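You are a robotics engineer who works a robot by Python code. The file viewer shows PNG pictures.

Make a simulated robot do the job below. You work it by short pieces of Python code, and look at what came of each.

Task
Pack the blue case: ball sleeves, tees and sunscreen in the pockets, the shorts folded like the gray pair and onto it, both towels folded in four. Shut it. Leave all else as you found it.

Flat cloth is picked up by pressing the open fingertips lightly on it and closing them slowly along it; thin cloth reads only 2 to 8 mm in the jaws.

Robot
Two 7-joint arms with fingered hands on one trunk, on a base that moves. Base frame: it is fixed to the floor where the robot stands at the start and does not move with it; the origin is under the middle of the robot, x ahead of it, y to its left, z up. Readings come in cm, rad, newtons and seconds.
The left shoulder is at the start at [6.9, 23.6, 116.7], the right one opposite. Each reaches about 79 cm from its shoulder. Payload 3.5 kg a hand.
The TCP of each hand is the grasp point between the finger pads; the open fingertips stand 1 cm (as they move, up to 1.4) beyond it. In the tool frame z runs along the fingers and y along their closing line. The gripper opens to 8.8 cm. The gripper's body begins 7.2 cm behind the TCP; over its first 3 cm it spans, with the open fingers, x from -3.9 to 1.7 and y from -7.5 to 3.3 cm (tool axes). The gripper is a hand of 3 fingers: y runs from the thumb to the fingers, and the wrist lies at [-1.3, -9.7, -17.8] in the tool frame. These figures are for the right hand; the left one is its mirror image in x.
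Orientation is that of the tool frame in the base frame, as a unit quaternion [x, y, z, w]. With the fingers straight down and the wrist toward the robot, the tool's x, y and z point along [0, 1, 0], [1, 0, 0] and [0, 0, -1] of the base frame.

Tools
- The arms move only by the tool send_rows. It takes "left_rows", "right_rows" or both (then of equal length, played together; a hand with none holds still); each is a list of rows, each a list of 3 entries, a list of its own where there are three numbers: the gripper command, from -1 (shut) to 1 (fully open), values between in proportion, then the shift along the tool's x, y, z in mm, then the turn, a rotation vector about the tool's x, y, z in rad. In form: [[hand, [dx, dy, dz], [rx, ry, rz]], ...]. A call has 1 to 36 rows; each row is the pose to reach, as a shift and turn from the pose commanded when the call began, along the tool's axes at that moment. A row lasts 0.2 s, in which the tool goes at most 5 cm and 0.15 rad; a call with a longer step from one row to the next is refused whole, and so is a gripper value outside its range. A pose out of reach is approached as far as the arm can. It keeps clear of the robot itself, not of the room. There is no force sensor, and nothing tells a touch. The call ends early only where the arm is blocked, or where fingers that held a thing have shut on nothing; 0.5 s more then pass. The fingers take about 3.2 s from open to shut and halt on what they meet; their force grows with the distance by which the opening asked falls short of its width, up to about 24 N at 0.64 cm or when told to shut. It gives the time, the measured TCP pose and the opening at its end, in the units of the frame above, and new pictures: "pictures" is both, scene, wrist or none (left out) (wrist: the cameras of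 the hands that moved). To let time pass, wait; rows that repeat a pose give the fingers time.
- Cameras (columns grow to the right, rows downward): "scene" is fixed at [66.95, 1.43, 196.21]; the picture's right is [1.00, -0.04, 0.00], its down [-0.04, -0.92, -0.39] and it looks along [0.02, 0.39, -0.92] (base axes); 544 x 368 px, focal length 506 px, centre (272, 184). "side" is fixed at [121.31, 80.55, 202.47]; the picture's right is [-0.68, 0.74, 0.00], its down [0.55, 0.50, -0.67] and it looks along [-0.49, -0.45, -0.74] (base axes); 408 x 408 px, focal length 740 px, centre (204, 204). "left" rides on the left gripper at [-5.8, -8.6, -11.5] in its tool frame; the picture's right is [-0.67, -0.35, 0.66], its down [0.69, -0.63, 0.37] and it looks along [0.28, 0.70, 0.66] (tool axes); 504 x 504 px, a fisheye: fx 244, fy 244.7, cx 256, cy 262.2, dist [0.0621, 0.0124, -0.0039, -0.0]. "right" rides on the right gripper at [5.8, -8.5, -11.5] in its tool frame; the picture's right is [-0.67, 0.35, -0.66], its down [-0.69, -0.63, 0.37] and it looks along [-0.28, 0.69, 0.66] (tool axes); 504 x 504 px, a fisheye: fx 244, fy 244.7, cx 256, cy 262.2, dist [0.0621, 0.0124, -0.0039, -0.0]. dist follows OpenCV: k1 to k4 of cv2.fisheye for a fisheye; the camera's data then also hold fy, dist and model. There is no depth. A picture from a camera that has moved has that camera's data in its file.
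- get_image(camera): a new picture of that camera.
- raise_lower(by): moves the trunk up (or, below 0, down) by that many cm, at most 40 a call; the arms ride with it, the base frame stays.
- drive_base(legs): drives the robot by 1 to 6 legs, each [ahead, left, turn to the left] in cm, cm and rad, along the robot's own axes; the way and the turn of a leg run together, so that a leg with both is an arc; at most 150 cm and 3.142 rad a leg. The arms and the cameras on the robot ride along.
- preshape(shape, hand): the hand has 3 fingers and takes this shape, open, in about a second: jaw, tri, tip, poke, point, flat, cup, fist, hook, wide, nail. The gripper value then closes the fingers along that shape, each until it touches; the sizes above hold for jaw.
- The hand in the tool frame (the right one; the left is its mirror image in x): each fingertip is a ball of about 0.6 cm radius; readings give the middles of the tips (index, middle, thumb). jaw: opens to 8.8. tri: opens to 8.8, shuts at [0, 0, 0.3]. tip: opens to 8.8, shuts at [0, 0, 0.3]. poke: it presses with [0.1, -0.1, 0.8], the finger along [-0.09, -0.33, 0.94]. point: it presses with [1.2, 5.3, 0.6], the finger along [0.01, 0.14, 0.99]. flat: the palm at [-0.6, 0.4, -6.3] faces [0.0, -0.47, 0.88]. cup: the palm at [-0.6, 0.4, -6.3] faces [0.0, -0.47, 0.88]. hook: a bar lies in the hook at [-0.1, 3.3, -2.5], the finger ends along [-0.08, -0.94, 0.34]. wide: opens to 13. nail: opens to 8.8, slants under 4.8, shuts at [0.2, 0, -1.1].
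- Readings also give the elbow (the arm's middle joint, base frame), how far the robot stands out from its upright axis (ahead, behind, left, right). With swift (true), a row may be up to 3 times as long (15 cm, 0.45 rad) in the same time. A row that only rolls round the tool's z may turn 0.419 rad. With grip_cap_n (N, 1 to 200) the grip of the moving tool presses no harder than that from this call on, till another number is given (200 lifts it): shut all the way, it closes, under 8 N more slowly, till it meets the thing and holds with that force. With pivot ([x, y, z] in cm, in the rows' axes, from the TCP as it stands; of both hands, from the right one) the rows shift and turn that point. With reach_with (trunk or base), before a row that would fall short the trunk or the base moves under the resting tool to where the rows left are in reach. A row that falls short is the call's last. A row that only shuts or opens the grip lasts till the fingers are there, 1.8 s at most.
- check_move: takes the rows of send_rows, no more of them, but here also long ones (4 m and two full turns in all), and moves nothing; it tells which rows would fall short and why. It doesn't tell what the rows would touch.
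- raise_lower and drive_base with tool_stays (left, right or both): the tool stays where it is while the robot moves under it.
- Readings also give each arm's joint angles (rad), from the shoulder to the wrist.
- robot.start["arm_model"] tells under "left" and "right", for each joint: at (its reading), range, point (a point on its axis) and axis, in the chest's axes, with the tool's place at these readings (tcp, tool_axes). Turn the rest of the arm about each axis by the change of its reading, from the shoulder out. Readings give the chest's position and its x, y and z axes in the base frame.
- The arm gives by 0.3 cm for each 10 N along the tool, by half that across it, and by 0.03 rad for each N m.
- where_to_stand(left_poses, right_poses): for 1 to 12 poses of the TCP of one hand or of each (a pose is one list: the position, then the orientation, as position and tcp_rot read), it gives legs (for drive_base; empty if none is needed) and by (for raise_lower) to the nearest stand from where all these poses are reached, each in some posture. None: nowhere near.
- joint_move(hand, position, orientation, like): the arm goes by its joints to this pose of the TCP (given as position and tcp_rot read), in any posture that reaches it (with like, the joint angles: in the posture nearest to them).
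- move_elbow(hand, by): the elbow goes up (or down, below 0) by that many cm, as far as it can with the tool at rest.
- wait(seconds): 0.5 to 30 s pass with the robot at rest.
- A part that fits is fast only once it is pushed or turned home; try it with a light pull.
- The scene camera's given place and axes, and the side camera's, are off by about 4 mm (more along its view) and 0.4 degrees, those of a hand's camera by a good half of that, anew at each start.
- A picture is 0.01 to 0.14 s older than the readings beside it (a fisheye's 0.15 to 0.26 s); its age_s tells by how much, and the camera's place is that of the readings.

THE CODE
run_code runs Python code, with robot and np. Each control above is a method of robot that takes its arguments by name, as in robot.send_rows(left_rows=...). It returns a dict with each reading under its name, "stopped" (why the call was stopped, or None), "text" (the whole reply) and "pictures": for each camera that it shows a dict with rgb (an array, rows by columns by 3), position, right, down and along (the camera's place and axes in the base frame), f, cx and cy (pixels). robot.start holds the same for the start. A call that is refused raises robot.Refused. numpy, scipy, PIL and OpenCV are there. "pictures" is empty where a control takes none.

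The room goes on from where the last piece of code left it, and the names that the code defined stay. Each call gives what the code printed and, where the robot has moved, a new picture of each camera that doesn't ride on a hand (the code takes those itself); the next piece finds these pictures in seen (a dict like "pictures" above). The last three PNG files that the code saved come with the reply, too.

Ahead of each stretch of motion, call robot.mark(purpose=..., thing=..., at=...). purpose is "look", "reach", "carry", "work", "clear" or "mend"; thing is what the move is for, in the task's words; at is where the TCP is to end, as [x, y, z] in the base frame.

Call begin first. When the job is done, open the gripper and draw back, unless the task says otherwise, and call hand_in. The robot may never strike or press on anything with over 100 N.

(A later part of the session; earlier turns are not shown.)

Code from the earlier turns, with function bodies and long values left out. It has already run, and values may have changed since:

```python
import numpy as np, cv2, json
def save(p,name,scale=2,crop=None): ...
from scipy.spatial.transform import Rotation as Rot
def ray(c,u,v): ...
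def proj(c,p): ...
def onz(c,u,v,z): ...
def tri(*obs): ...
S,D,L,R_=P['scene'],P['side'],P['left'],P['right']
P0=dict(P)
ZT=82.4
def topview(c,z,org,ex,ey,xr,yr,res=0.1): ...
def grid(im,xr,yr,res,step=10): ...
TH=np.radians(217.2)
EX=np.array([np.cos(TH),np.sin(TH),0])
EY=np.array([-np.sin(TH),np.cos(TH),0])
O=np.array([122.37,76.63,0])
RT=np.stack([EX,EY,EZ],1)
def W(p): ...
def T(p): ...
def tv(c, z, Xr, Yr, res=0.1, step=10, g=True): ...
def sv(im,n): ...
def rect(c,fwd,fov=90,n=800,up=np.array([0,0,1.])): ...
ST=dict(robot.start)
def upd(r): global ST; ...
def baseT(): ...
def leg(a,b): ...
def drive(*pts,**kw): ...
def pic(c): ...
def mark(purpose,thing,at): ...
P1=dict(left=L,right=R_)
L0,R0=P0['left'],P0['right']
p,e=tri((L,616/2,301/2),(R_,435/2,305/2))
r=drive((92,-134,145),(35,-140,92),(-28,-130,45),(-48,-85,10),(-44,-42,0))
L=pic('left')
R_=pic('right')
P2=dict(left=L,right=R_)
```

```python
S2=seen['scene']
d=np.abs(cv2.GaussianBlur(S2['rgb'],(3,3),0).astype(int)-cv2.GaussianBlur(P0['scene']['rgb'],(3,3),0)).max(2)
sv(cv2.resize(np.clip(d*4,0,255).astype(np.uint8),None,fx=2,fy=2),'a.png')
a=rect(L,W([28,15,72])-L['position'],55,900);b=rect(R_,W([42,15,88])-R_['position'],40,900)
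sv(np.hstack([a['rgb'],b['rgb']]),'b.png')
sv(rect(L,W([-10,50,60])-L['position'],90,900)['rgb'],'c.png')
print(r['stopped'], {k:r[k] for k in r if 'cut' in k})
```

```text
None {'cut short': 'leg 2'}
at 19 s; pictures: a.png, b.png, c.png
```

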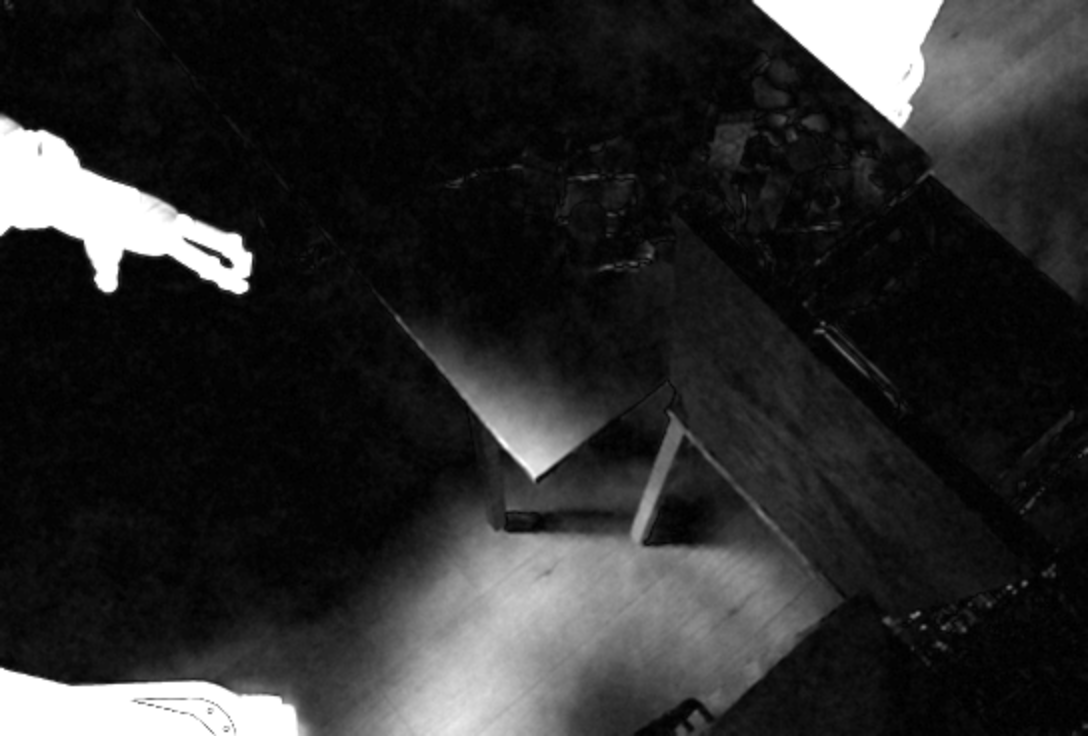

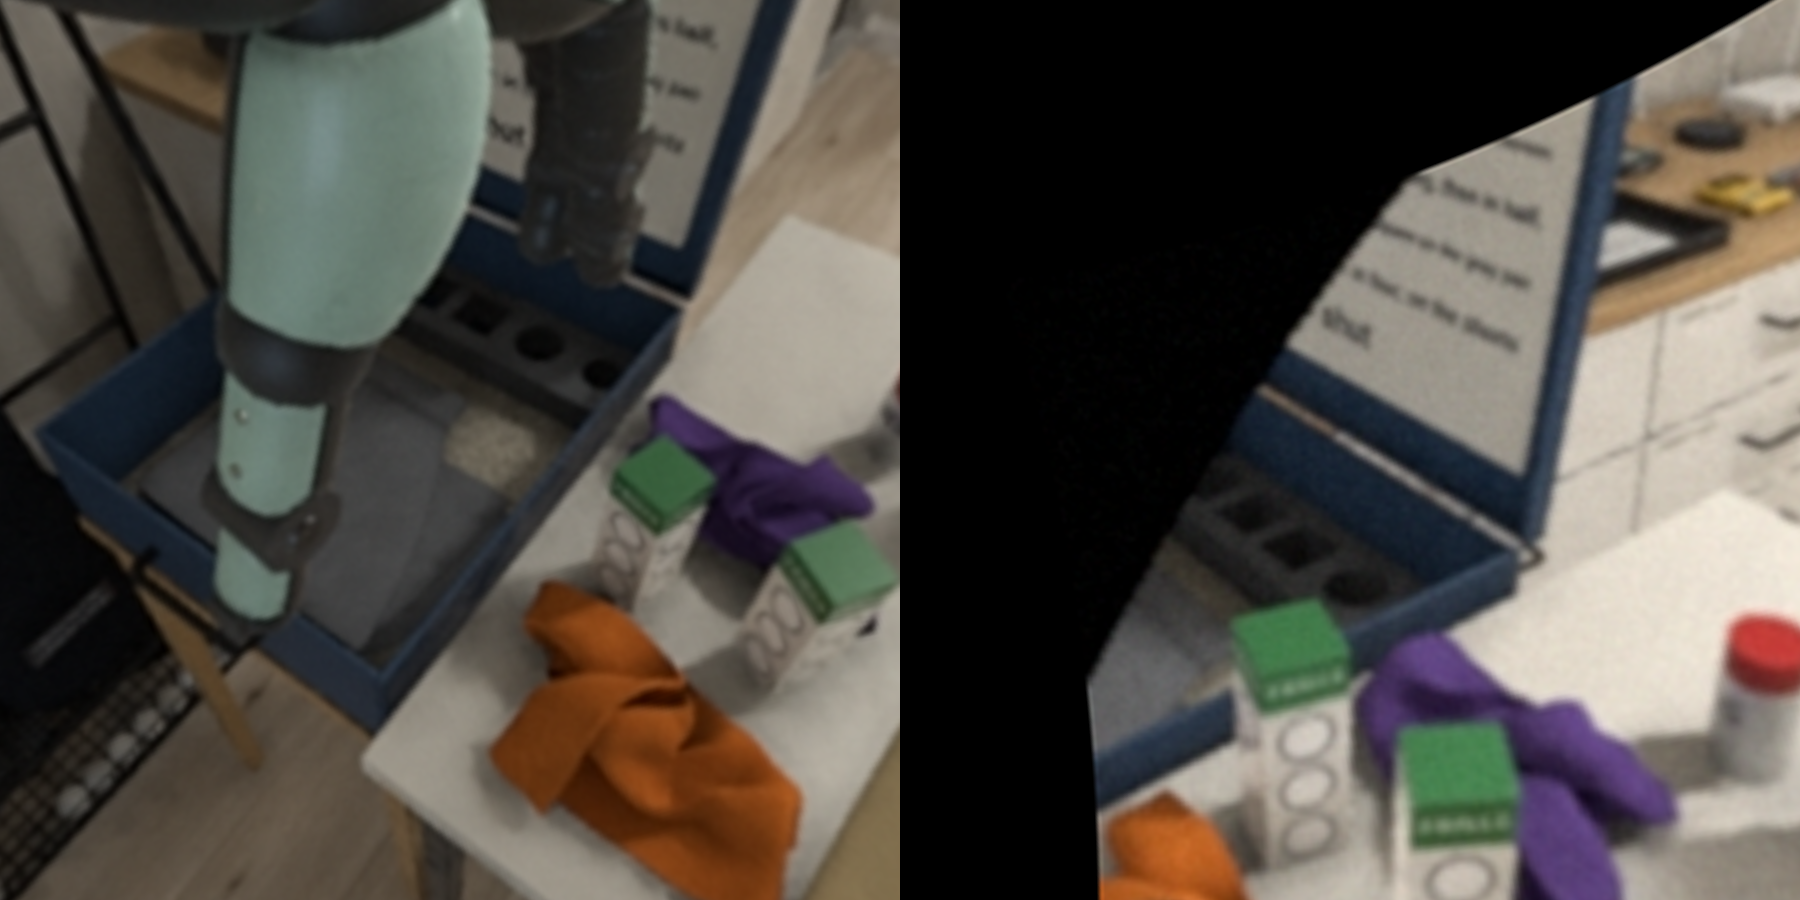

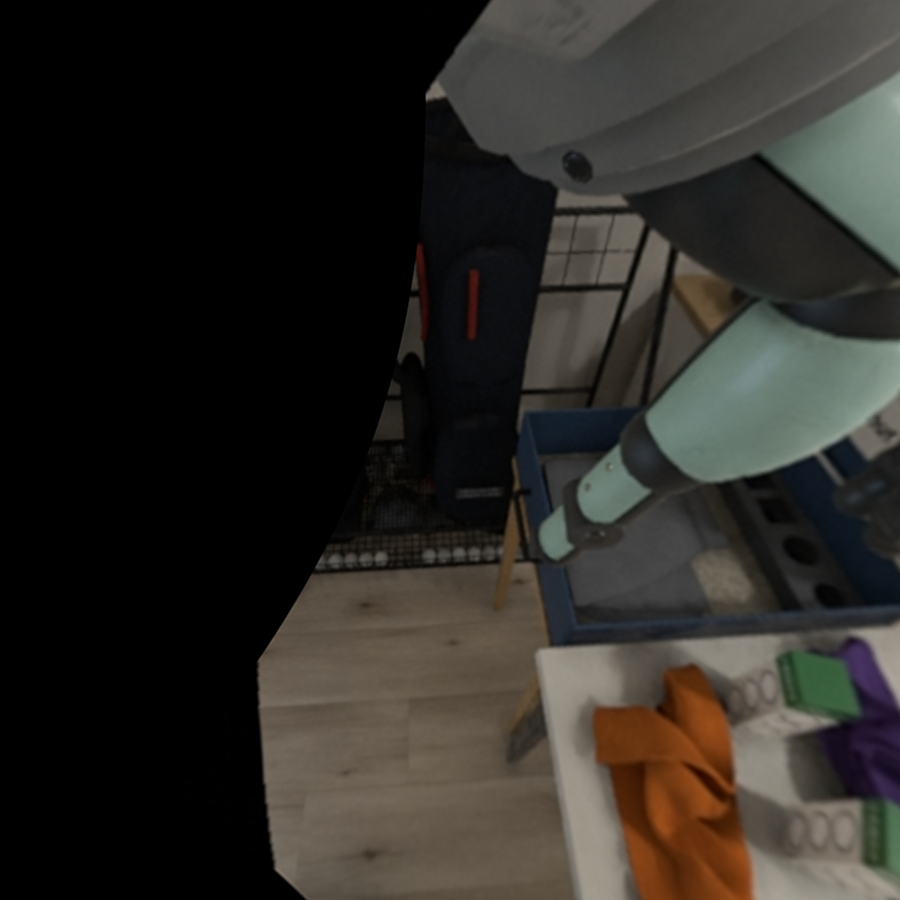

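```python
A,B=a,b
def tt(n,*o):
    p,e=tri(*o);print(n,T(p),e);return T(p)
tt('sq3',(A,478,315),(B,1300-900,547))
tt('round1',(A,540,343),(B,1360-900,588))
tt('case FR top',(A,384,683),(S,1397/3,262/3))
tt('case BR top',(A,683,308),(B,1516-900,553))
tt('table FR',(L,716/2,733/2),(S,1405/3,244/3))
tt('table BL',(L,511/2,422/2),(S,806/3,720/3),(R_,310/2,187/2),(D,655/3,1077/3))
tt('table BR',(L,811/2,121/2),(S,202/3,6/3))
tt('seam',(L,795/2,243/2),(S,597/3,104/3),(R_,472/2,479/2))
tt('hemL',(L,862/2,540/2),(S,1155/3,88/3),(R_,65/2,490/2))
tt('sleeveA',(L,620/2,522/2),(S,240+968/6,468/6),(R_,98/2,206/2))
tt('sleeveB',(L,692/2,452/2),(S,240+765/6,288/6),(R_,165/2,276/2))
tt('sleeveC',(L,643/2,320/2),(S,240+198/6,427/6),(R_,365/2,272/2))
tt('jar',(L,613/2,382/2),(S,240+324/6,650/6),(R_,305/2,252/2))
tt('sun',(R_,377/2,775/2),(P1['right'],579/2,385/2),(P1['left'],685/2,165/2))
sv(np.hstack([tv(L,ZT,(-10,75),(-70,10),0.1),tv(R_,ZT,(-10,75),(-95,5),0.1)]),'a.png')
```

```text
sq3 [41.69 21.33 76.15] [0.2, 0.2]
round1 [42.01 13.91 76.15] [0.15, 0.15]
case FR top [ 2.58  1.36 83.44] [0.35, 0.35]
case BR top [46.5   2.09 83.91] [0.02, 0.02]
table FR [-1.65 -0.25 80.47] [0.24, 0.24]
table BL [68.65  0.11 81.25] [0.47, 0.32, 0.26, 0.25]
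table BR [ 68.62 -91.76  81.69] [0.38, 0.38]
seam [ 46.07 -58.32  81.84] [0.18, 0.19, 0.22]
hemL [  4.5  -26.62  81.98] [0.14, 0.22, 0.28]
sleeveA [20.67 -7.62 94.49] [0.26, 0.64, 0.55]
sleeveB [ 21.05 -19.08  94.46] [0.4, 0.55, 0.38]
sleeveC [ 43.64 -28.29  94.88] [0.5, 0.54, 0.42]
jar [ 44.27 -19.27  89.89] [0.46, 0.7, 0.32]
sun [  1.68 -63.68  92.91] [0.15, 0.42, 0.36]
at 19 s; pictures: a.png
```

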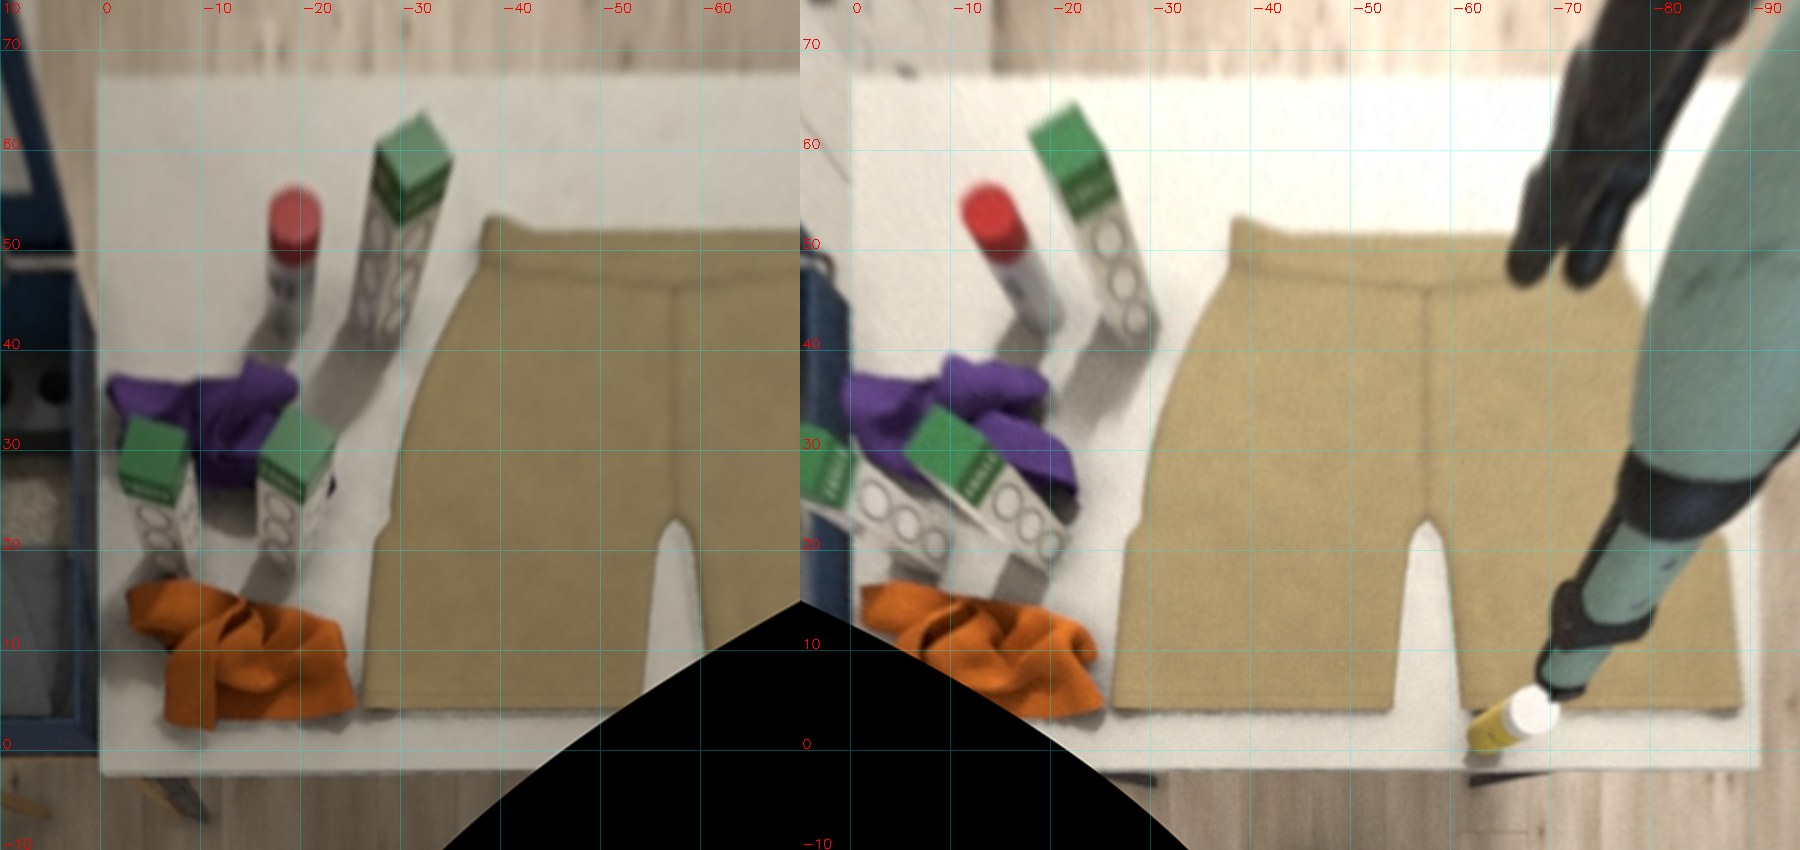

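```python
R0T=np.array([[0,1,0],[1,0,0],[0,0,-1.]]).T  # columns = tool axes in T frame: x=+Y, y=+X, z=down
def ori(yaw=0,tilt=0,roll=0):
    # yaw about vertical (deg, left +), tilt>0: fingers point forward (wrist back), roll about forward axis
    return Rot.from_euler('z',yaw,degrees=True).as_matrix()@Rot.from_euler('y',-tilt,degrees=True).as_matrix()@Rot.from_euler('x',roll,degrees=True).as_matrix()@R0T
def pose7(p,R): return [float(x) for x in W(p)]+[float(x) for x in Rot.from_matrix(RT@R).as_quat()]
def meas(h):
    return T(ST[h+'_position']), RT.T@Rot.from_quat(ST[h+'_tcp_rot']).as_matrix()
print(meas('left'),meas('right'), ori(0,20)[:,2])
def wts(left=None,right=None):
    kw={}
    if left: kw['left_poses']=[pose7(*x) for x in left]
    if right: kw['right_poses']=[pose7(*x) for x in right]
    r=robot.where_to_stand(**kw); return r
for tl in (0,20,35):
    r=wts(left=[([42,35,82],ori(0,tl)),([42,7,82],ori(0,tl)),([42,21,96],ori(0,tl)),([21,-8,92],ori(0,tl))])
    print(tl,r['text'])
```

```text
(array([ -4.99,  -9.44, 127.25]), array([[-0.02,  1.  , -0.  ],
       [ 1.  ,  0.02, -0.  ],
       [-0.  , -0.  , -1.  ]])) (array([  1.52, -52.55, 120.42]), array([[-0.02,  1.  , -0.  ],
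       [ 1.  ,  0.02, -0.  ],
       [-0.  , -0.  , -1.  ]])) [ 0.34  0.   -0.94]
0 legs: [[22.5, 45.0, 0.0]]
by: -10.0
20 legs: [[22.5, 30.0, 0.0]]
by: -20.0
35 legs: [[22.5, 37.5, 0.0]]
by: -10.0
at 19 s; pictures: scene, side
```

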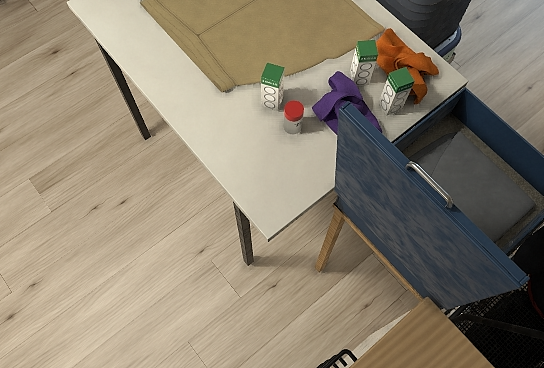

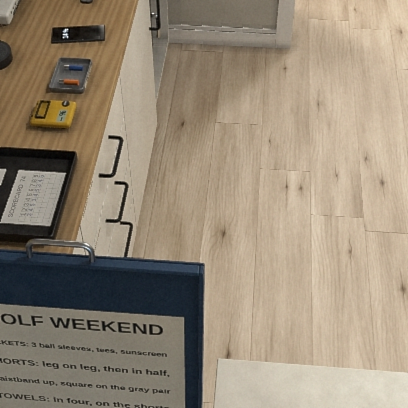

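```python
D0=P0['side'];S0=P0['scene']
for z in (10,15,20,25): print('col bottom',z,onz(D0,835/3,878/3,z),onz(D0,645/3,760/3,z),'base rim',onz(D0,850/3,942/3,z),onz(D0,588/3,775/3,z), onz(D0,720/3,880/3,z))
for z in (85,90,95,100): print('col top',z,onz(D0,880/3,385/3,z),onz(D0,645/3,262/3,z),onz(D0,760/3,338/3,z))
print('wheel',onz(D0,838/3,1068/3,0))
sv(np.hstack([tv(L,71,(-10,55),(-5,50),0.08,5),tv(S0,71,(-10,55),(-5,50),0.08,5)]),'a.png')
sv(np.hstack([tv(L,76.1,(20,55),(-5,50),0.06,5),tv(R_,76.1,(20,55),(-5,50),0.06,5)]),'b.png')
# robot outline in an upright view
sv(rect(R_,W([-30,-49,50])-R_['position'],80,900,up=EX)['rgb'],'c.png')
```

```text
col bottom 10 [ 5.38  6.16 10.  ] [  7.16 -19.16  10.  ] base rim [10.6  12.31 10.  ] [ 12.93 -22.37  10.  ] [13.76 -2.61 10.  ]
col bottom 15 [ 8.39  8.09 15.  ] [ 10.13 -16.57  15.  ] base rim [13.48 14.09 15.  ] [ 15.75 -19.69  15.  ] [16.56 -0.45 15.  ]
col bottom 20 [11.4  10.03 20.  ] [ 13.09 -13.98  20.  ] base rim [16.35 15.86 20.  ] [ 18.56 -17.02  20.  ] [19.35  1.71 20.  ]
col bottom 25 [14.41 11.96 25.  ] [ 16.06 -11.39  25.  ] base rim [19.23 17.63 25.  ] [ 21.38 -14.35  25.  ] [22.14  3.87 25.  ]
col top 85 [11.35  8.3  85.  ] [ 12.55 -15.43  85.  ] [13.43 -2.24 85.  ]
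col top 90 [16.03 11.38 90.  ] [ 17.18 -11.35  90.  ] [18.02  1.28 90.  ]
col top 95 [20.71 14.45 95.  ] [21.81 -7.26 95.  ] [22.61  4.81 95.  ]
col top 100 [ 25.39  17.53 100.  ] [ 26.44  -3.18 100.  ] [ 27.21   8.33 100.  ]
wheel [17.87 17.51  0.  ]
at 19 s; pictures: a.png, b.png, c.png
```

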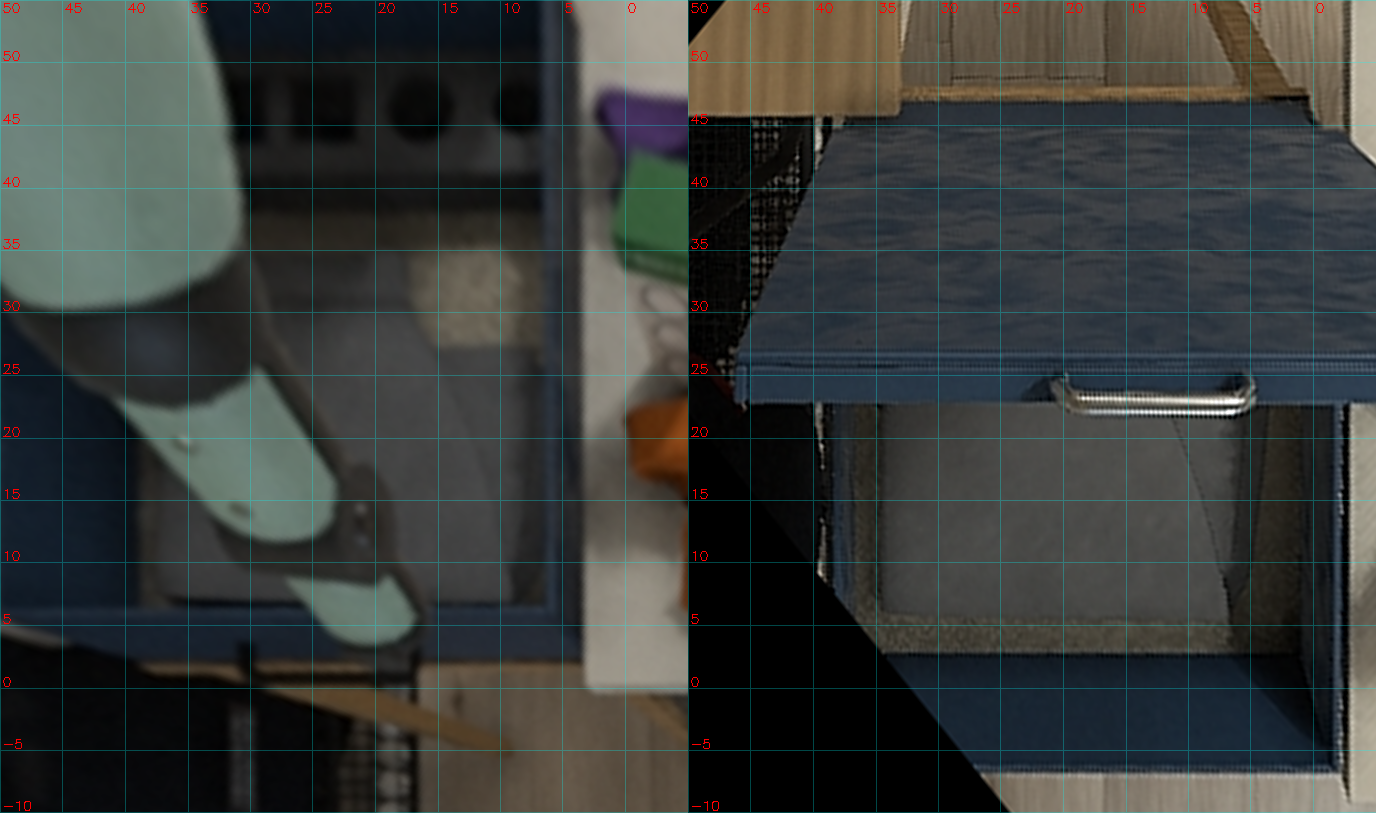

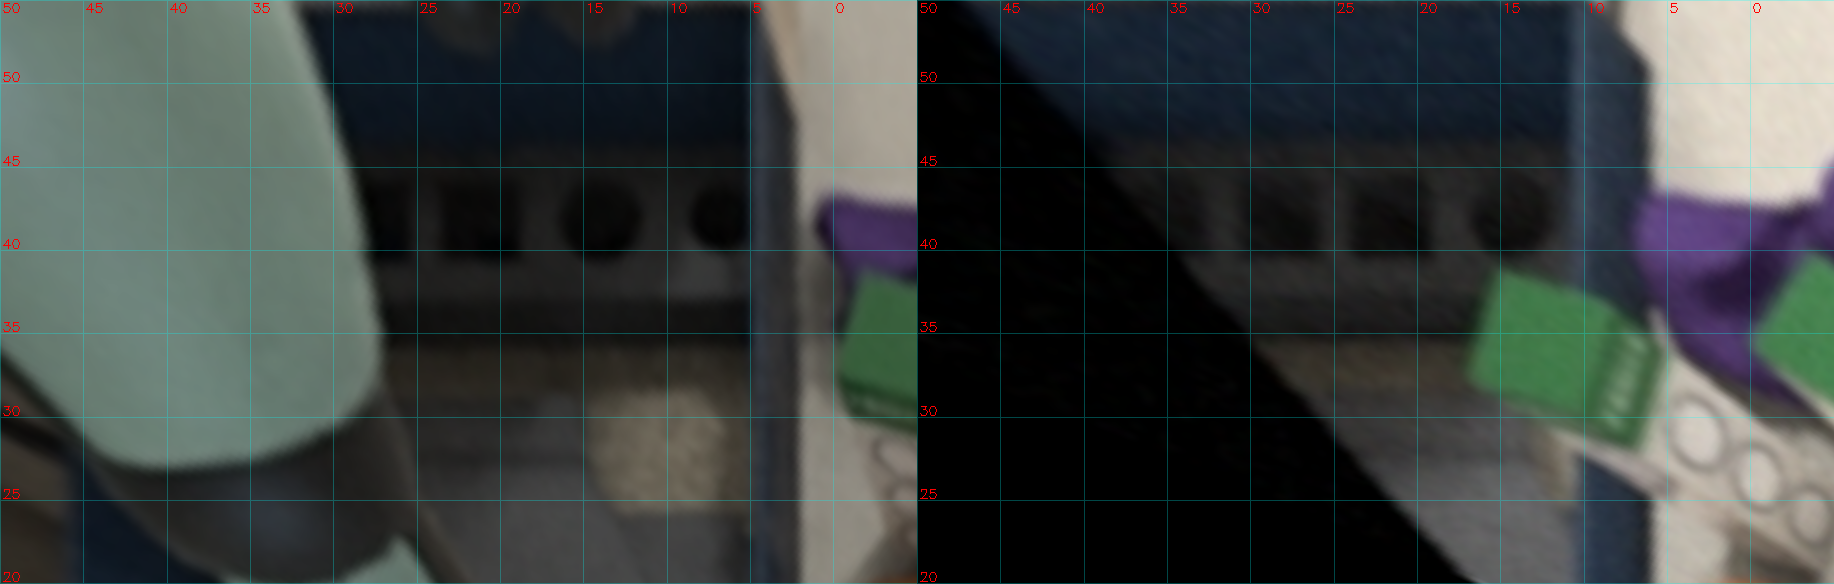

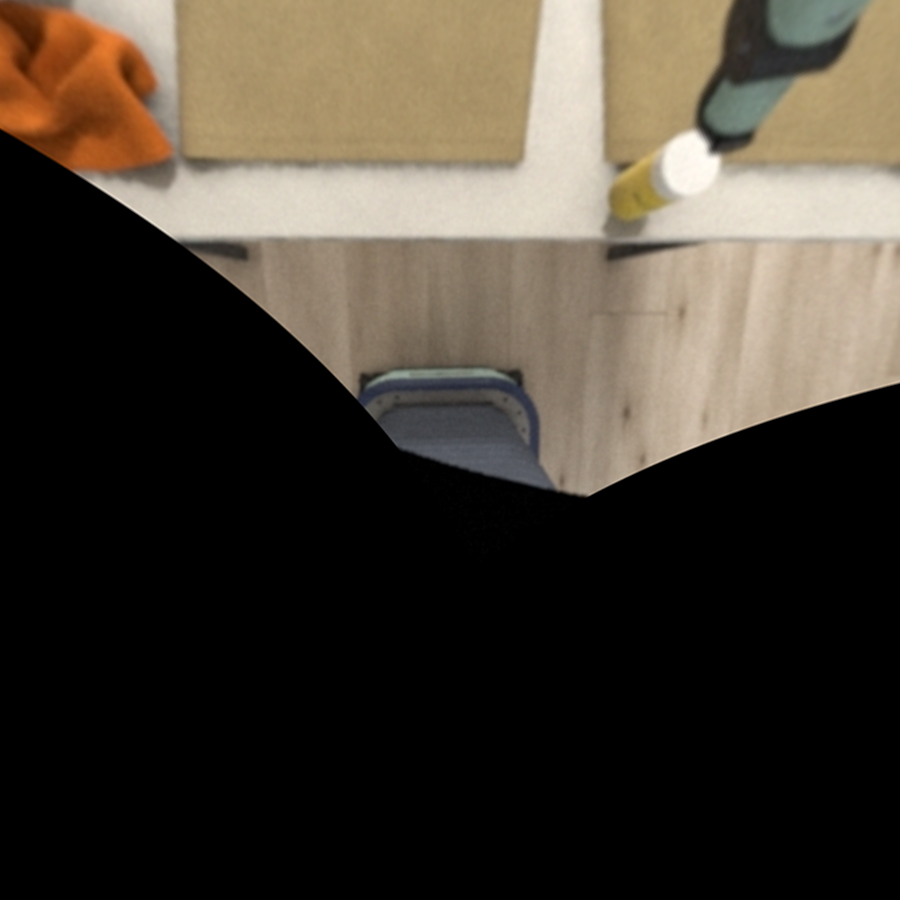

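```python
def tv(c,z,Xr,Yr,res=0.1,step=10,g=True,gain=1.0):
    ys=np.arange(Yr[1],Yr[0],-res); xs=np.arange(Xr[1],Xr[0],-res)
    Y,X=np.meshgrid(ys,xs)
    Wp=O+X[...,None]*EX+Y[...,None]*EY+np.array([0,0,z])
    uv=proj(c,Wp).astype(np.float32)-0.5
    im=cv2.remap(c['rgb'],uv[...,0],uv[...,1],cv2.INTER_CUBIC)
    if gain!=1: im=(255*(im/255.)**(1/gain)).astype(np.uint8)
    if not g: return im
    ov=im.copy()
    for y in range(int(np.ceil(Yr[0]/step))*step,int(np.floor(Yr[1]))+1,step):
        u=int(round((Yr[1]-y)/res));cv2.line(ov,(u,0),(u,im.shape[0]),(0,255,255),1)
        for a in(im,ov):cv2.putText(a,str(y),(u+2,12),0,0.45,(255,0,0),1)
    for x in range(int(np.ceil(Xr[0]/step))*step,int(np.floor(Xr[1]))+1,step):
        v=int(round((Xr[1]-x)/res));cv2.line(ov,(0,v),(im.shape[1],v),(0,255,255),1)
        for a in(im,ov):cv2.putText(a,str(x),(2,v-2),0,0.45,(255,0,0),1)
    return cv2.addWeighted(im,0.75,ov,0.25,0)
sv(np.hstack([tv(c,94.5,(14,50),(-34,-2),0.055,2) for c in (S0,L,R_)]),'a.png')
sv(np.hstack([tv(c,92.9,(-6,10),(-72,-56),0.03,2) for c in (R_,P1['left'],P1['right'])]),'b.png')
AM=robot.start['arm_model']
def fk(h,q):
    m=AM[h];Rm=np.eye(3);t=np.zeros(3);pts=[]
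    for i in range(7):
        p=np.array(m['point'][i]);a=np.array(m['axis'][i]);a=a/np.linalg.norm(a)
        pts.append(Rm@p+t)
        Ri=Rot.from_rotvec(a*(q[i]-m['at'][i])).as_matrix()
        t=t+Rm@(p-Ri@p);Rm=Rm@Ri
    return Rm@np.array(m['tcp'])+t,Rm@np.array(m['tool_axes']).T,np.array(pts)
def chest():
    return T(ST['chest position']),RT.T@np.array(ST['chest axes']).T
cp,cR=chest()
for h in('left','right'):
    p,Rr,pts=fk(h,ST[h+'_joint angles']);print(cp+cR@p,meas(h)[0],(cp+(cR@pts.T).T))
```

```text
[ -5.3   -9.53 127.54] [ -4.99  -9.44 127.25] [[-40.61 -31.4  115.57]
 [-38.64 -25.06 116.73]
 [-37.61 -16.38 119.02]
 [-33.28   3.11 126.38]
 [-26.9    1.1  133.27]
 [-15.03  -8.48 145.31]
 [-11.71  -8.4  140.92]]
[  1.24 -52.71 120.65] [  1.52 -52.55 120.42] [[-39.9  -65.99 115.59]
 [-37.82 -71.76 118.41]
 [-31.3  -75.6  123.34]
 [-15.01 -81.95 135.47]
 [-11.34 -73.35 137.57]
 [ -8.41 -54.15 138.44]
 [ -5.1  -54.09 134.05]]
at 19 s; pictures: a.png, b.png
```

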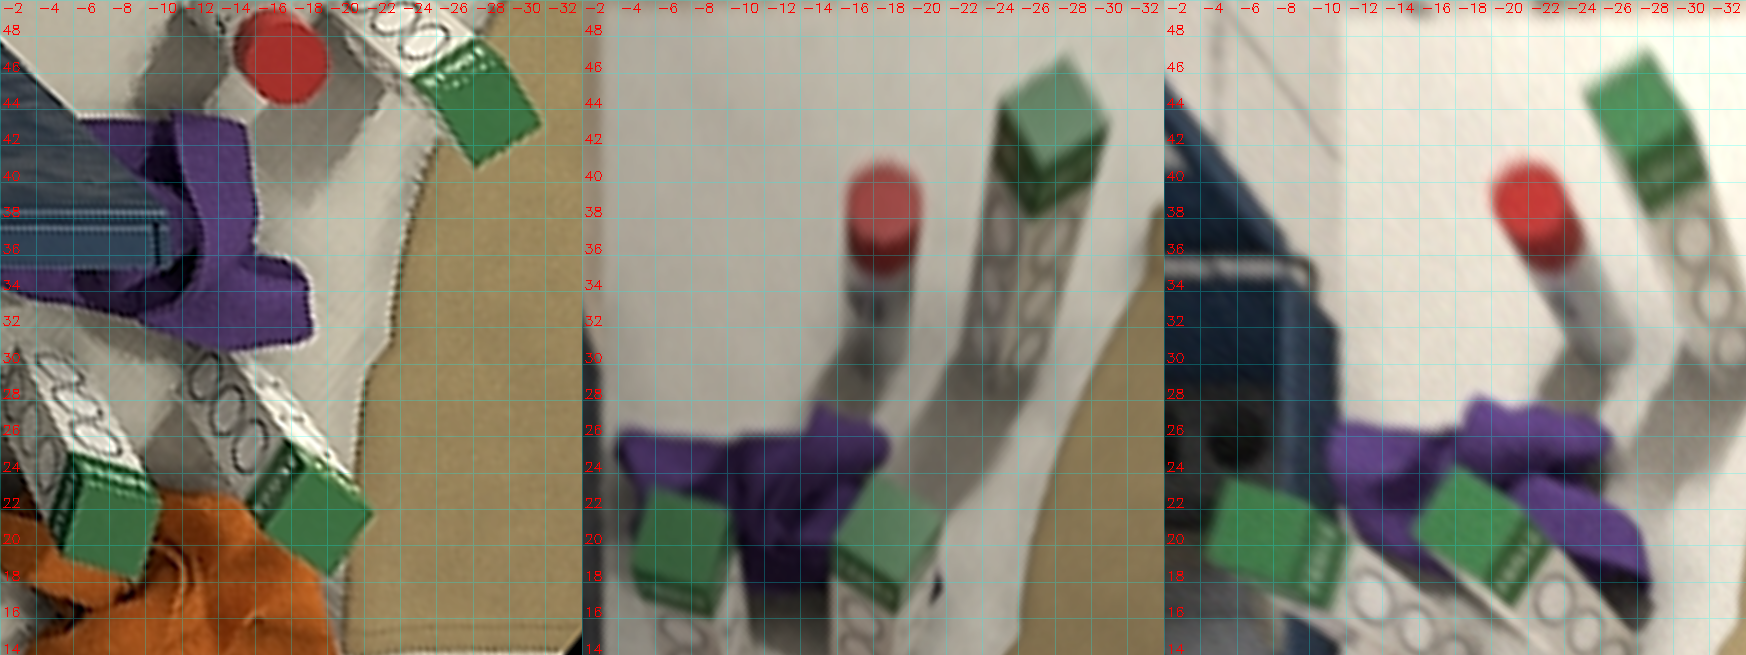

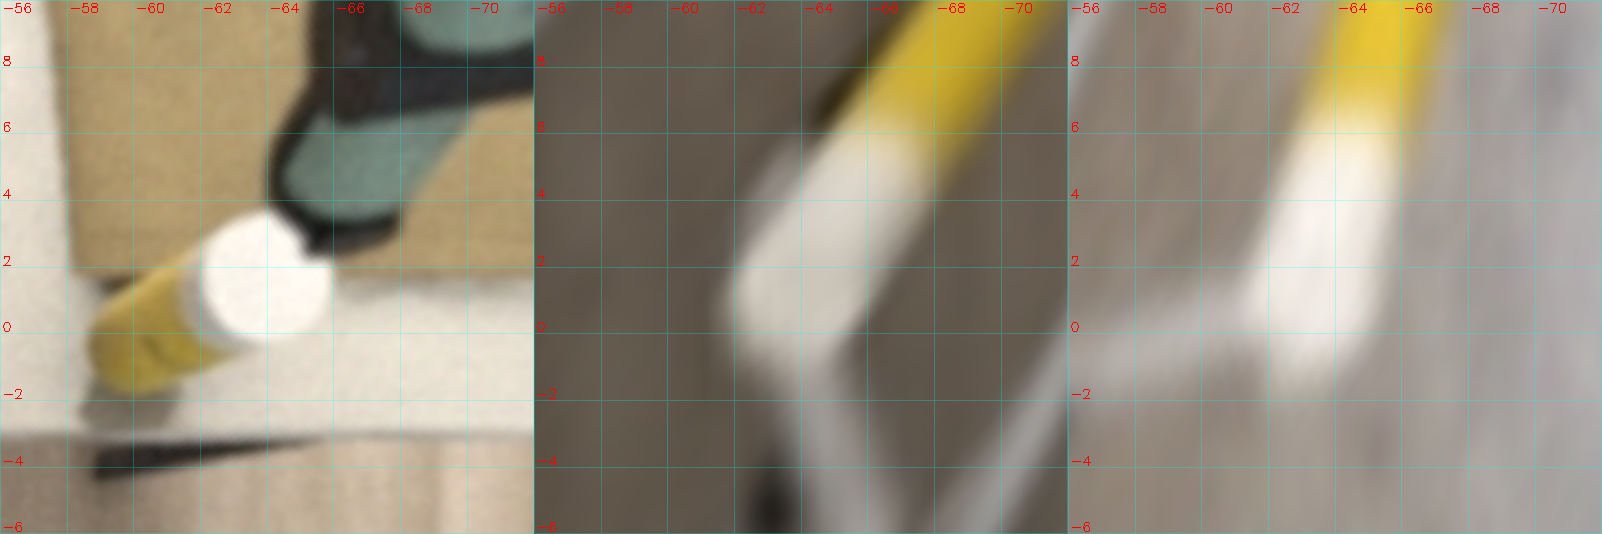

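```python
from scipy.spatial.transform import Slerp
from scipy.ndimage import gaussian_filter1d
CMD={};GR={'left':1.0,'right':1.0}
def resync(hs=('left','right')):
    for h in hs: CMD[h]=meas(h)
def g_of(w): return float(np.clip(2*w/8.8-1,-1,1))
def path(h,wps,v=4.0,w=0.12,n=None,rnd=2.0,start=None,ease=True):
    """wps: (pos,R or None,grip or None[,speed]) ; returns rows (grip,p,R) on a rounded path"""
    p,Rm,g=(CMD[h][0],CMD[h][1],GR[h]) if start is None else start
    Ps=[np.array(p,float)];Rs=[Rm];Gs=[g];Ts=[0.]
    for wp in wps:
        q=np.array(wp[0],float);R2=wp[1] if len(wp)>1 and wp[1] is not None else Rs[-1];g2=wp[2] if len(wp)>2 and wp[2] is not None else Gs[-1]
        vv=wp[3] if len(wp)>3 else v
        dt=max(np.linalg.norm(q-Ps[-1])/vv,Rot.from_matrix(Rs[-1].T@R2).magnitude()/w,0.05)
        Ps.append(q);Rs.append(R2);Gs.append(g2);Ts.append(Ts[-1]+dt)
    Ts=np.array(Ts);tot=Ts[-1]
    if n is None: n=max(1,int(np.ceil(tot+(1 if ease and tot>2 else 0))))
    u=np.arange(1,n+1)/n
    if ease and n>=4:
        wt=np.ones(n);wt[0]=0.55;wt[-1]=0.45;u=np.cumsum(wt)/wt.sum()
    t=np.minimum(u*tot,tot);Ps=np.array(Ps);sl=Slerp(Ts,Rot.from_matrix(np.array(Rs)))
    out=[]
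    for ti in t:
        hw=min(rnd/v,ti,tot-ti)
        ss=np.clip(ti+np.linspace(-hw,hw,9),0,tot)
        pp=np.array([np.interp(ss,Ts,Ps[:,k]).mean() for k in range(3)])
        out.append((float(np.interp(ti,Ts,Gs)),pp,sl(ti).as_matrix()))
    return out
def mkrows(h,seq,ref=None):
    p0,R0=CMD[h] if ref is None else ref
    return [[float(np.clip(g,-1,1)),[float(x) for x in 10*R0.T@(p-p0)],[float(x) for x in Rot.from_matrix(R0.T@Rm).as_rotvec()]] for g,p,Rm in seq]
def pad(seq,n): return seq+[seq[-1]]*(n-len(seq))
def show():
    for h in('left','right'):
        p,Rm=meas(h);print(h,p,'z-axis',Rm[:,2],'y-axis',Rm[:,1],'w',ST[h+'_width'],'elbow',T(ST[h+'_elbow']),'err',(p-CMD[h][0]))
def go(left=None,right=None,quiet=False,**kw):
    sq={h:s for h,s in(('left',left),('right',right)) if s}
    n=max(len(s) for s in sq.values());sq={h:pad(s,n) for h,s in sq.items()}
    for i in range(0,n,36):
        r=upd(robot.send_rows(**{h+'_rows':mkrows(h,s[i:i+36]) for h,s in sq.items()},**kw))
        extra={k:r[k] for k in r if k not in robot.start}
        if extra: print('EXTRA',extra)
        bad=bool(r['stopped'])
        for h,s in sq.items():
            g,p,Rm=s[min(i+35,n-1)];GR[h]=g;CMD[h]=(p,Rm)
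            if np.linalg.norm(meas(h)[0]-p)>1.5: bad=True
        if bad:
            print('SHORT',r['text']);resync(sq.keys());break
    if not quiet: show()
    return r
def chk(left=None,right=None):
    sq={h:s for h,s in(('left',left),('right',right)) if s}
    n=max(len(s) for s in sq.values());sq={h:pad(s,n) for h,s in sq.items()}
    if n>36:
        idx=np.unique(np.round(np.linspace(0,n-1,36)).astype(int));sq={h:[s[i] for i in idx] for h,s in sq.items()}
    r=robot.check_move(**{h+'_rows':mkrows(h,s) for h,s in sq.items()});print(r['text']);return r
def grip(h,g,n=1): return [(g,CMD[h][0],CMD[h][1])]*n
mark('reach','sunscreen',[1.7,-64,90.7])
r=upd(robot.raise_lower(by=-10));print(r['text']);resync();show();print(chest())
R_=pic('right');L=pic('left');P3=dict(left=L,right=R_)
s=path('right',[([1.7,-64,99],ori(10)),([1.7,-64,90.7],)]);chk(right=s)
save(R_,'a.png',2)
sv(np.hstack([tv(c,92.9,(-6,10),(-72,-56),0.03,2) for c in (R_,P2['right'])]),'b.png')
```

```text
t: 20.9
left_position: [120.7, 87.35, 117.53]
left_tcp_rot: [0.9, -0.435, -0.001, 0.0]
left_width: 8.76
left_shape: jaw
left_fingertips: [[-0.48, 4.94, 0.22], [0.84, 5.05, 0.28], [0.03, -4.99, 0.13]]
left_joint angles: [1.173, 2.138, -0.19, 1.854, 2.587, -1.827, 1.033]
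left_elbow: [152.6, 98.0, 119.7]
right_position: [89.43, 117.74, 110.6]
right_tcp_rot: [0.9, -0.436, -0.001, -0.002]
right_width: 8.78
right_shape: jaw
right_fingertips: [[0.46, 4.95, 0.18], [-0.96, 5.09, 0.37], [0.01, -4.99, 0.14]]
right_joint angles: [2.505, 1.026, -1.463, 1.965, -2.04, 1.812, -2.229]
right_elbow: [83.2, 150.4, 126.8]
trunk travel left (down, up): [-13.6, 31.8]
robot x, y, heading: [128.56, 142.85, -2.473]
stands out: [53.0, 26.0, 58.0, 40.0]
chest position: [124.69, 139.51, 105.13]
chest axes: [[-0.7561, -0.5981, -0.2657], [0.6206, -0.7841, -0.0008], [-0.2079, -0.1655, 0.9641]]
left [ -5.15  -9.55 117.53] z-axis [ 0. -0. -1.] y-axis [1.   0.02 0.  ] w 8.76 elbow [-37.     1.26 119.7 ] err [0. 0. 0.]
right [  1.38 -52.66 110.6 ] z-axis [-0. -0. -1.] y-axis [ 1.    0.02 -0.  ] w 8.78 elbow [-13.4  -82.44 126.8 ] err [0. 0. 0.]
(array([-39.87, -48.68, 105.13]), array([[ 0.96, -0.02,  0.27],
       [ 0.02,  1.  ,  0.01],
       [-0.27, -0.  ,  0.96]]))
every row is in reach
right fingertips at the last pose, as now bent (base frame): [[79.4, 122.6, 90.4], [78.3, 123.5, 90.3], [85.7, 130.2, 90.5]]
at 21 s; pictures: scene, side, a.png, b.png
```

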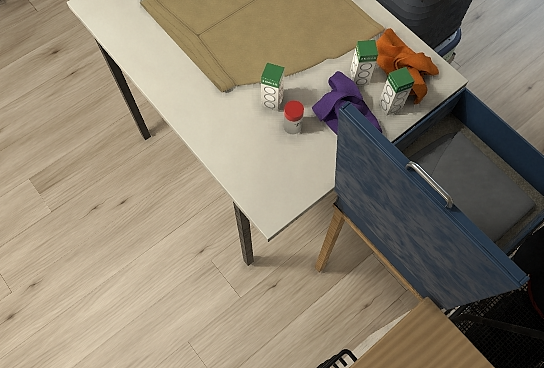

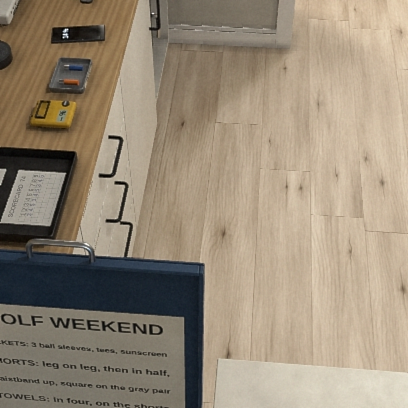

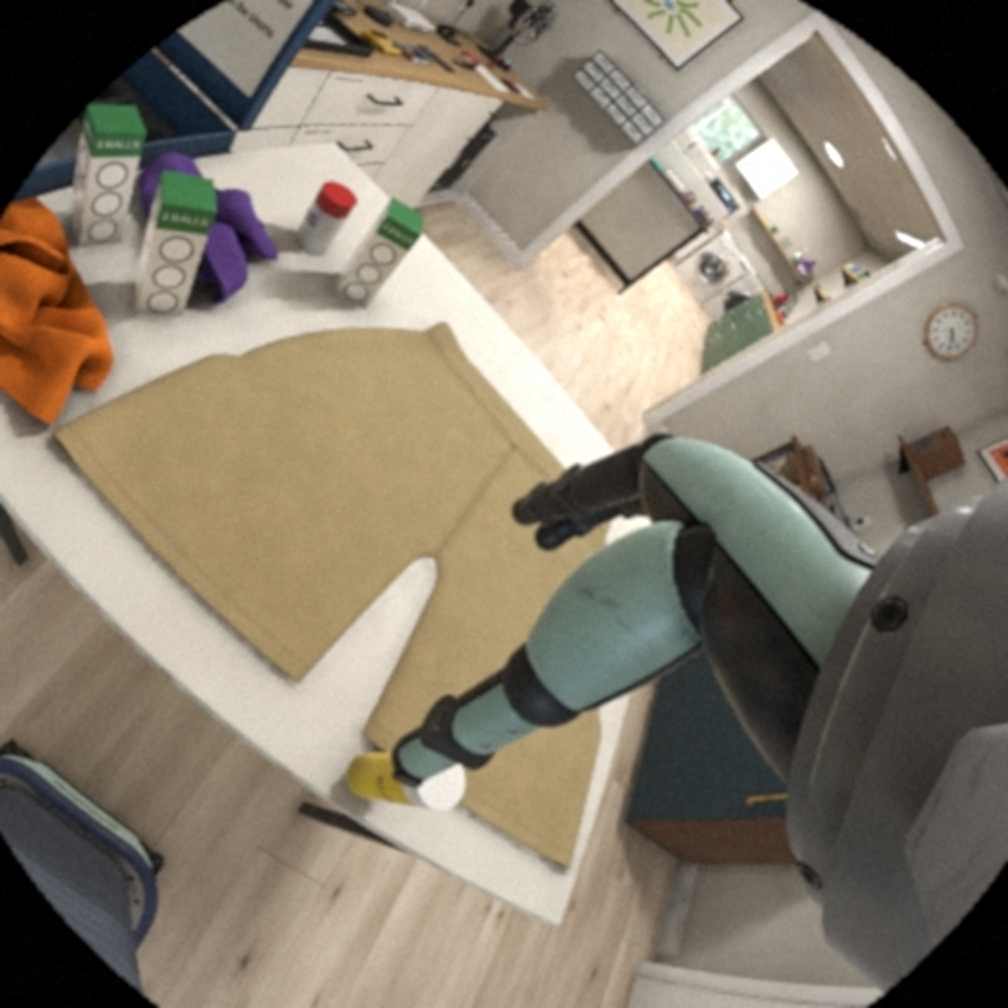

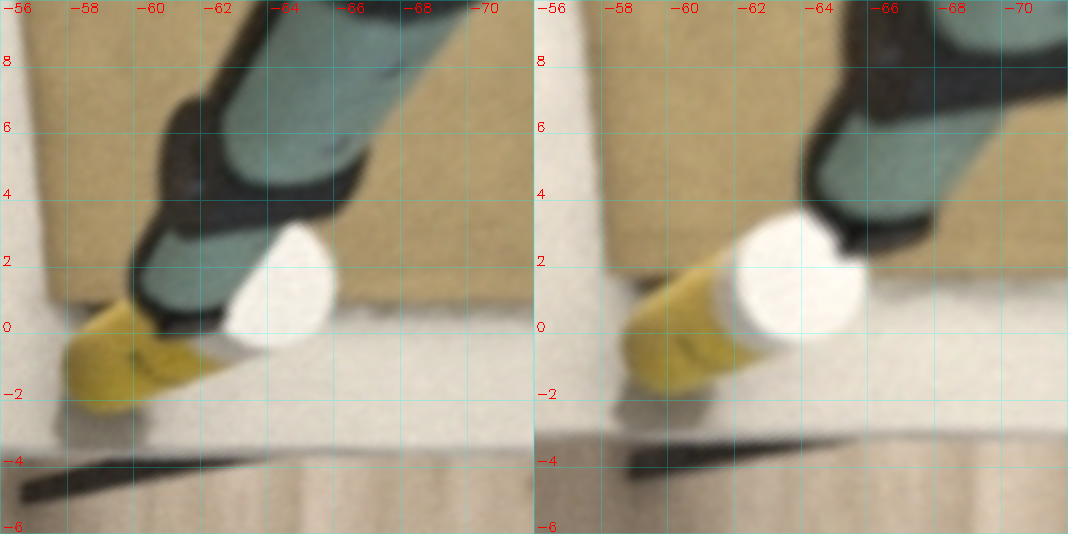

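```python
r=go(right=path('right',[([1.6,-63.9,96.5],ori(10),g_of(7.5))]))
R_=pic('right');P4=dict(right=R_)
save(R_,'a.png',2)
sv(np.hstack([tv(c,z,(-6,10),(-72,-56),0.03,2) for c,z in ((R_,92.9),(R_,81),(P3['right'],81))]),'b.png')
```

```text
EXTRA {"right joints allow a turn about the tool's z of": [5.934, -0.524]}
left [ -4.95  -9.58 117.35] z-axis [-0. -0. -1.] y-axis [ 1.    0.02 -0.  ] w 8.76 elbow [-36.94   1.33 119.7 ] err [ 0.2  -0.03 -0.18]
right [  1.65 -64.    96.36] z-axis [-0.  0. -1.] y-axis [ 0.99  0.17 -0.  ] w 7.48 elbow [-16.57 -94.22 118.  ] err [ 0.05 -0.1  -0.14]
at 23 s; pictures: scene, side, a.png, b.png
```

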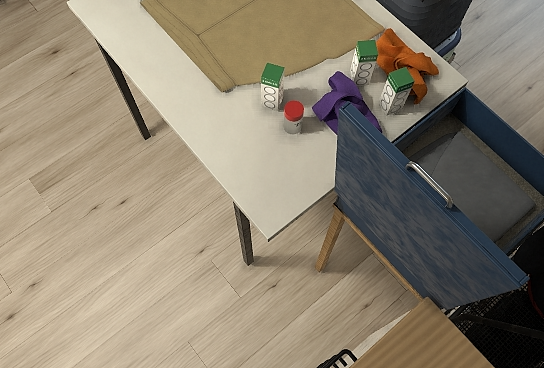

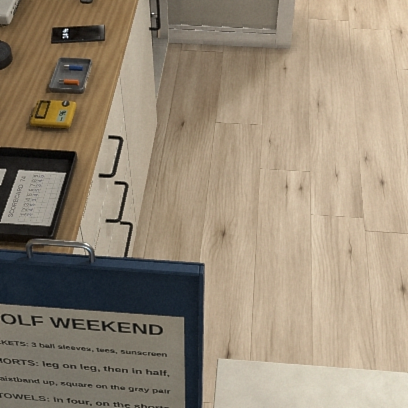

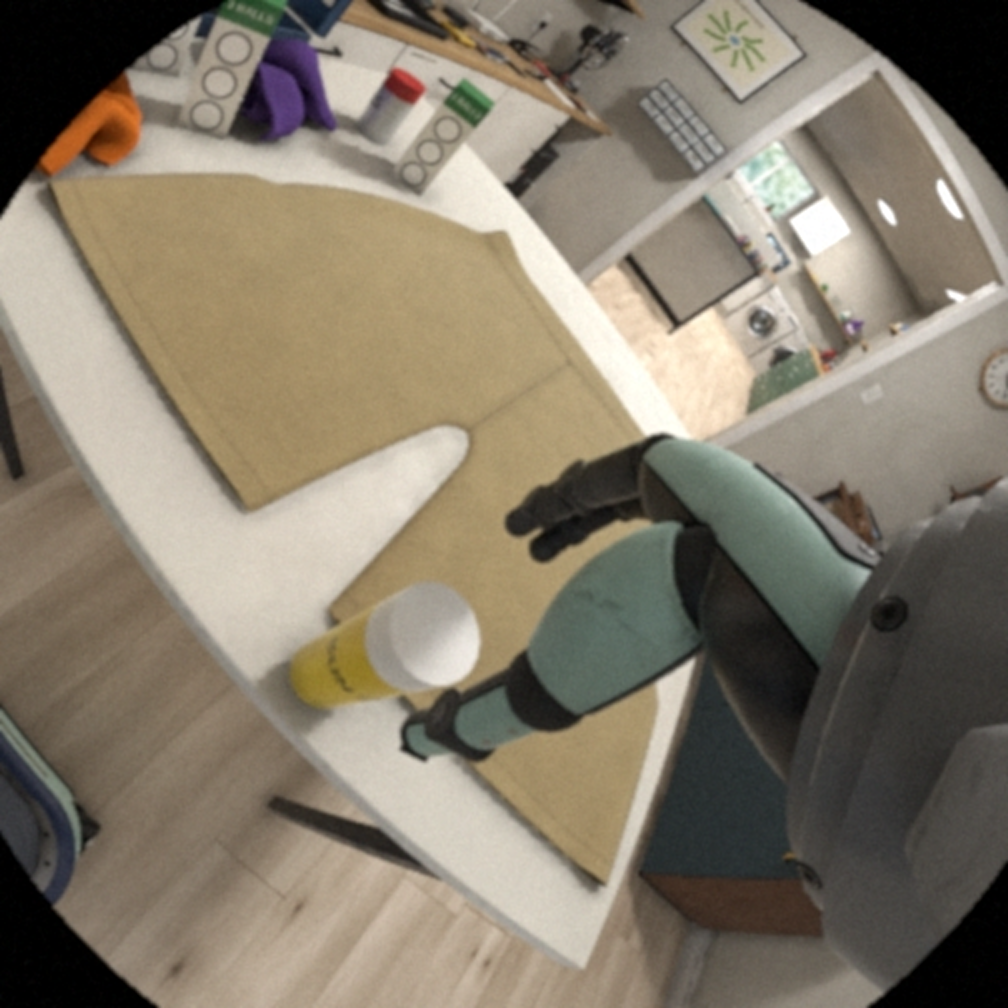

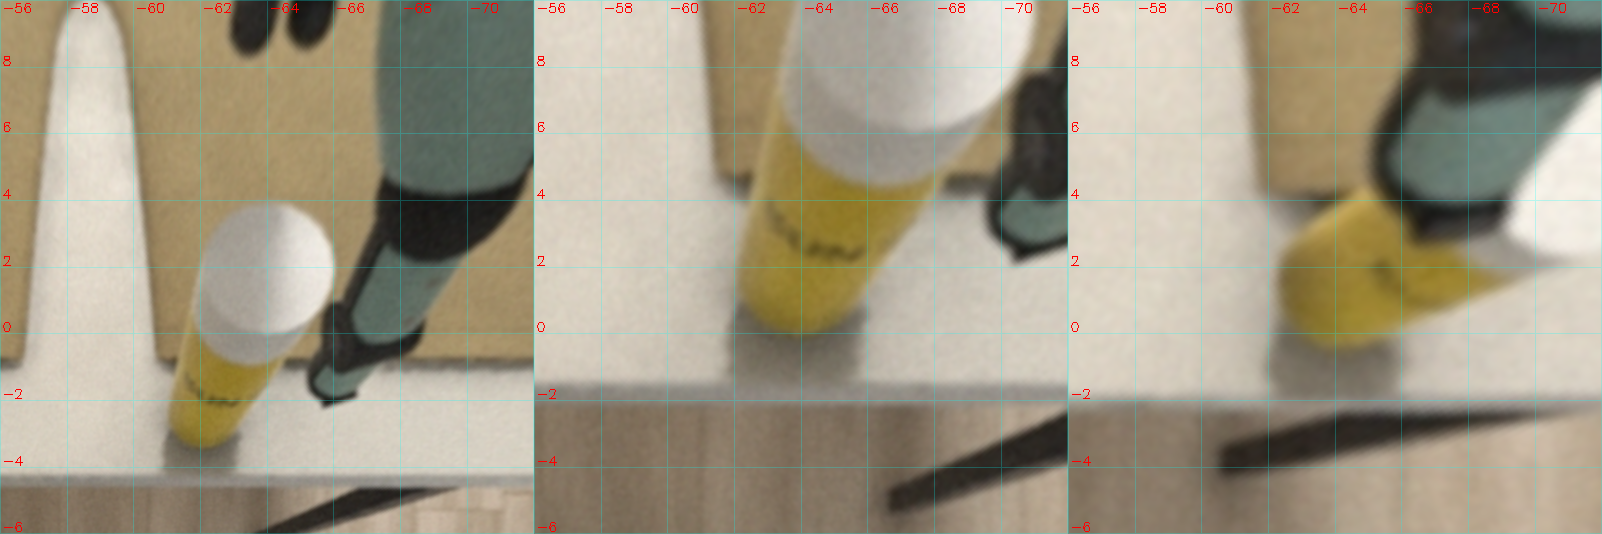

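```python
ZT=81.0
mark('reach','sunscreen',[1.9,-63.85,91.3])
r=go(right=path('right',[([1.9,-63.85,91.3],None,g_of(6.0))],v=2.5),quiet=True)
r=go(right=grip('right',-1,2),grip_cap_n=12)
R_=pic('right');save(R_,'a.png',2)
print(ST['right_fingertips'])
```

```text
EXTRA {"right joints allow a turn about the tool's z of": [5.934, -0.698]}
EXTRA {"right joints allow a turn about the tool's z of": [5.934, -0.698]}
left [ -4.94  -9.57 117.34] z-axis [-0. -0. -1.] y-axis [ 1.    0.02 -0.  ] w 8.76 elbow [-36.94   1.33 119.7 ] err [ 0.21 -0.02 -0.19]
right [  1.94 -63.85  91.18] z-axis [-0.  0. -1.] y-axis [ 0.99  0.17 -0.  ] w 2.84 elbow [-14.91 -93.85 115.8 ] err [ 0.04 -0.   -0.12]
[[0.61, 2.07, 0.45], [-0.93, 1.7, 0.42], [0.01, -2.52, 0.33]]
at 27 s; pictures: scene, side, a.png
```

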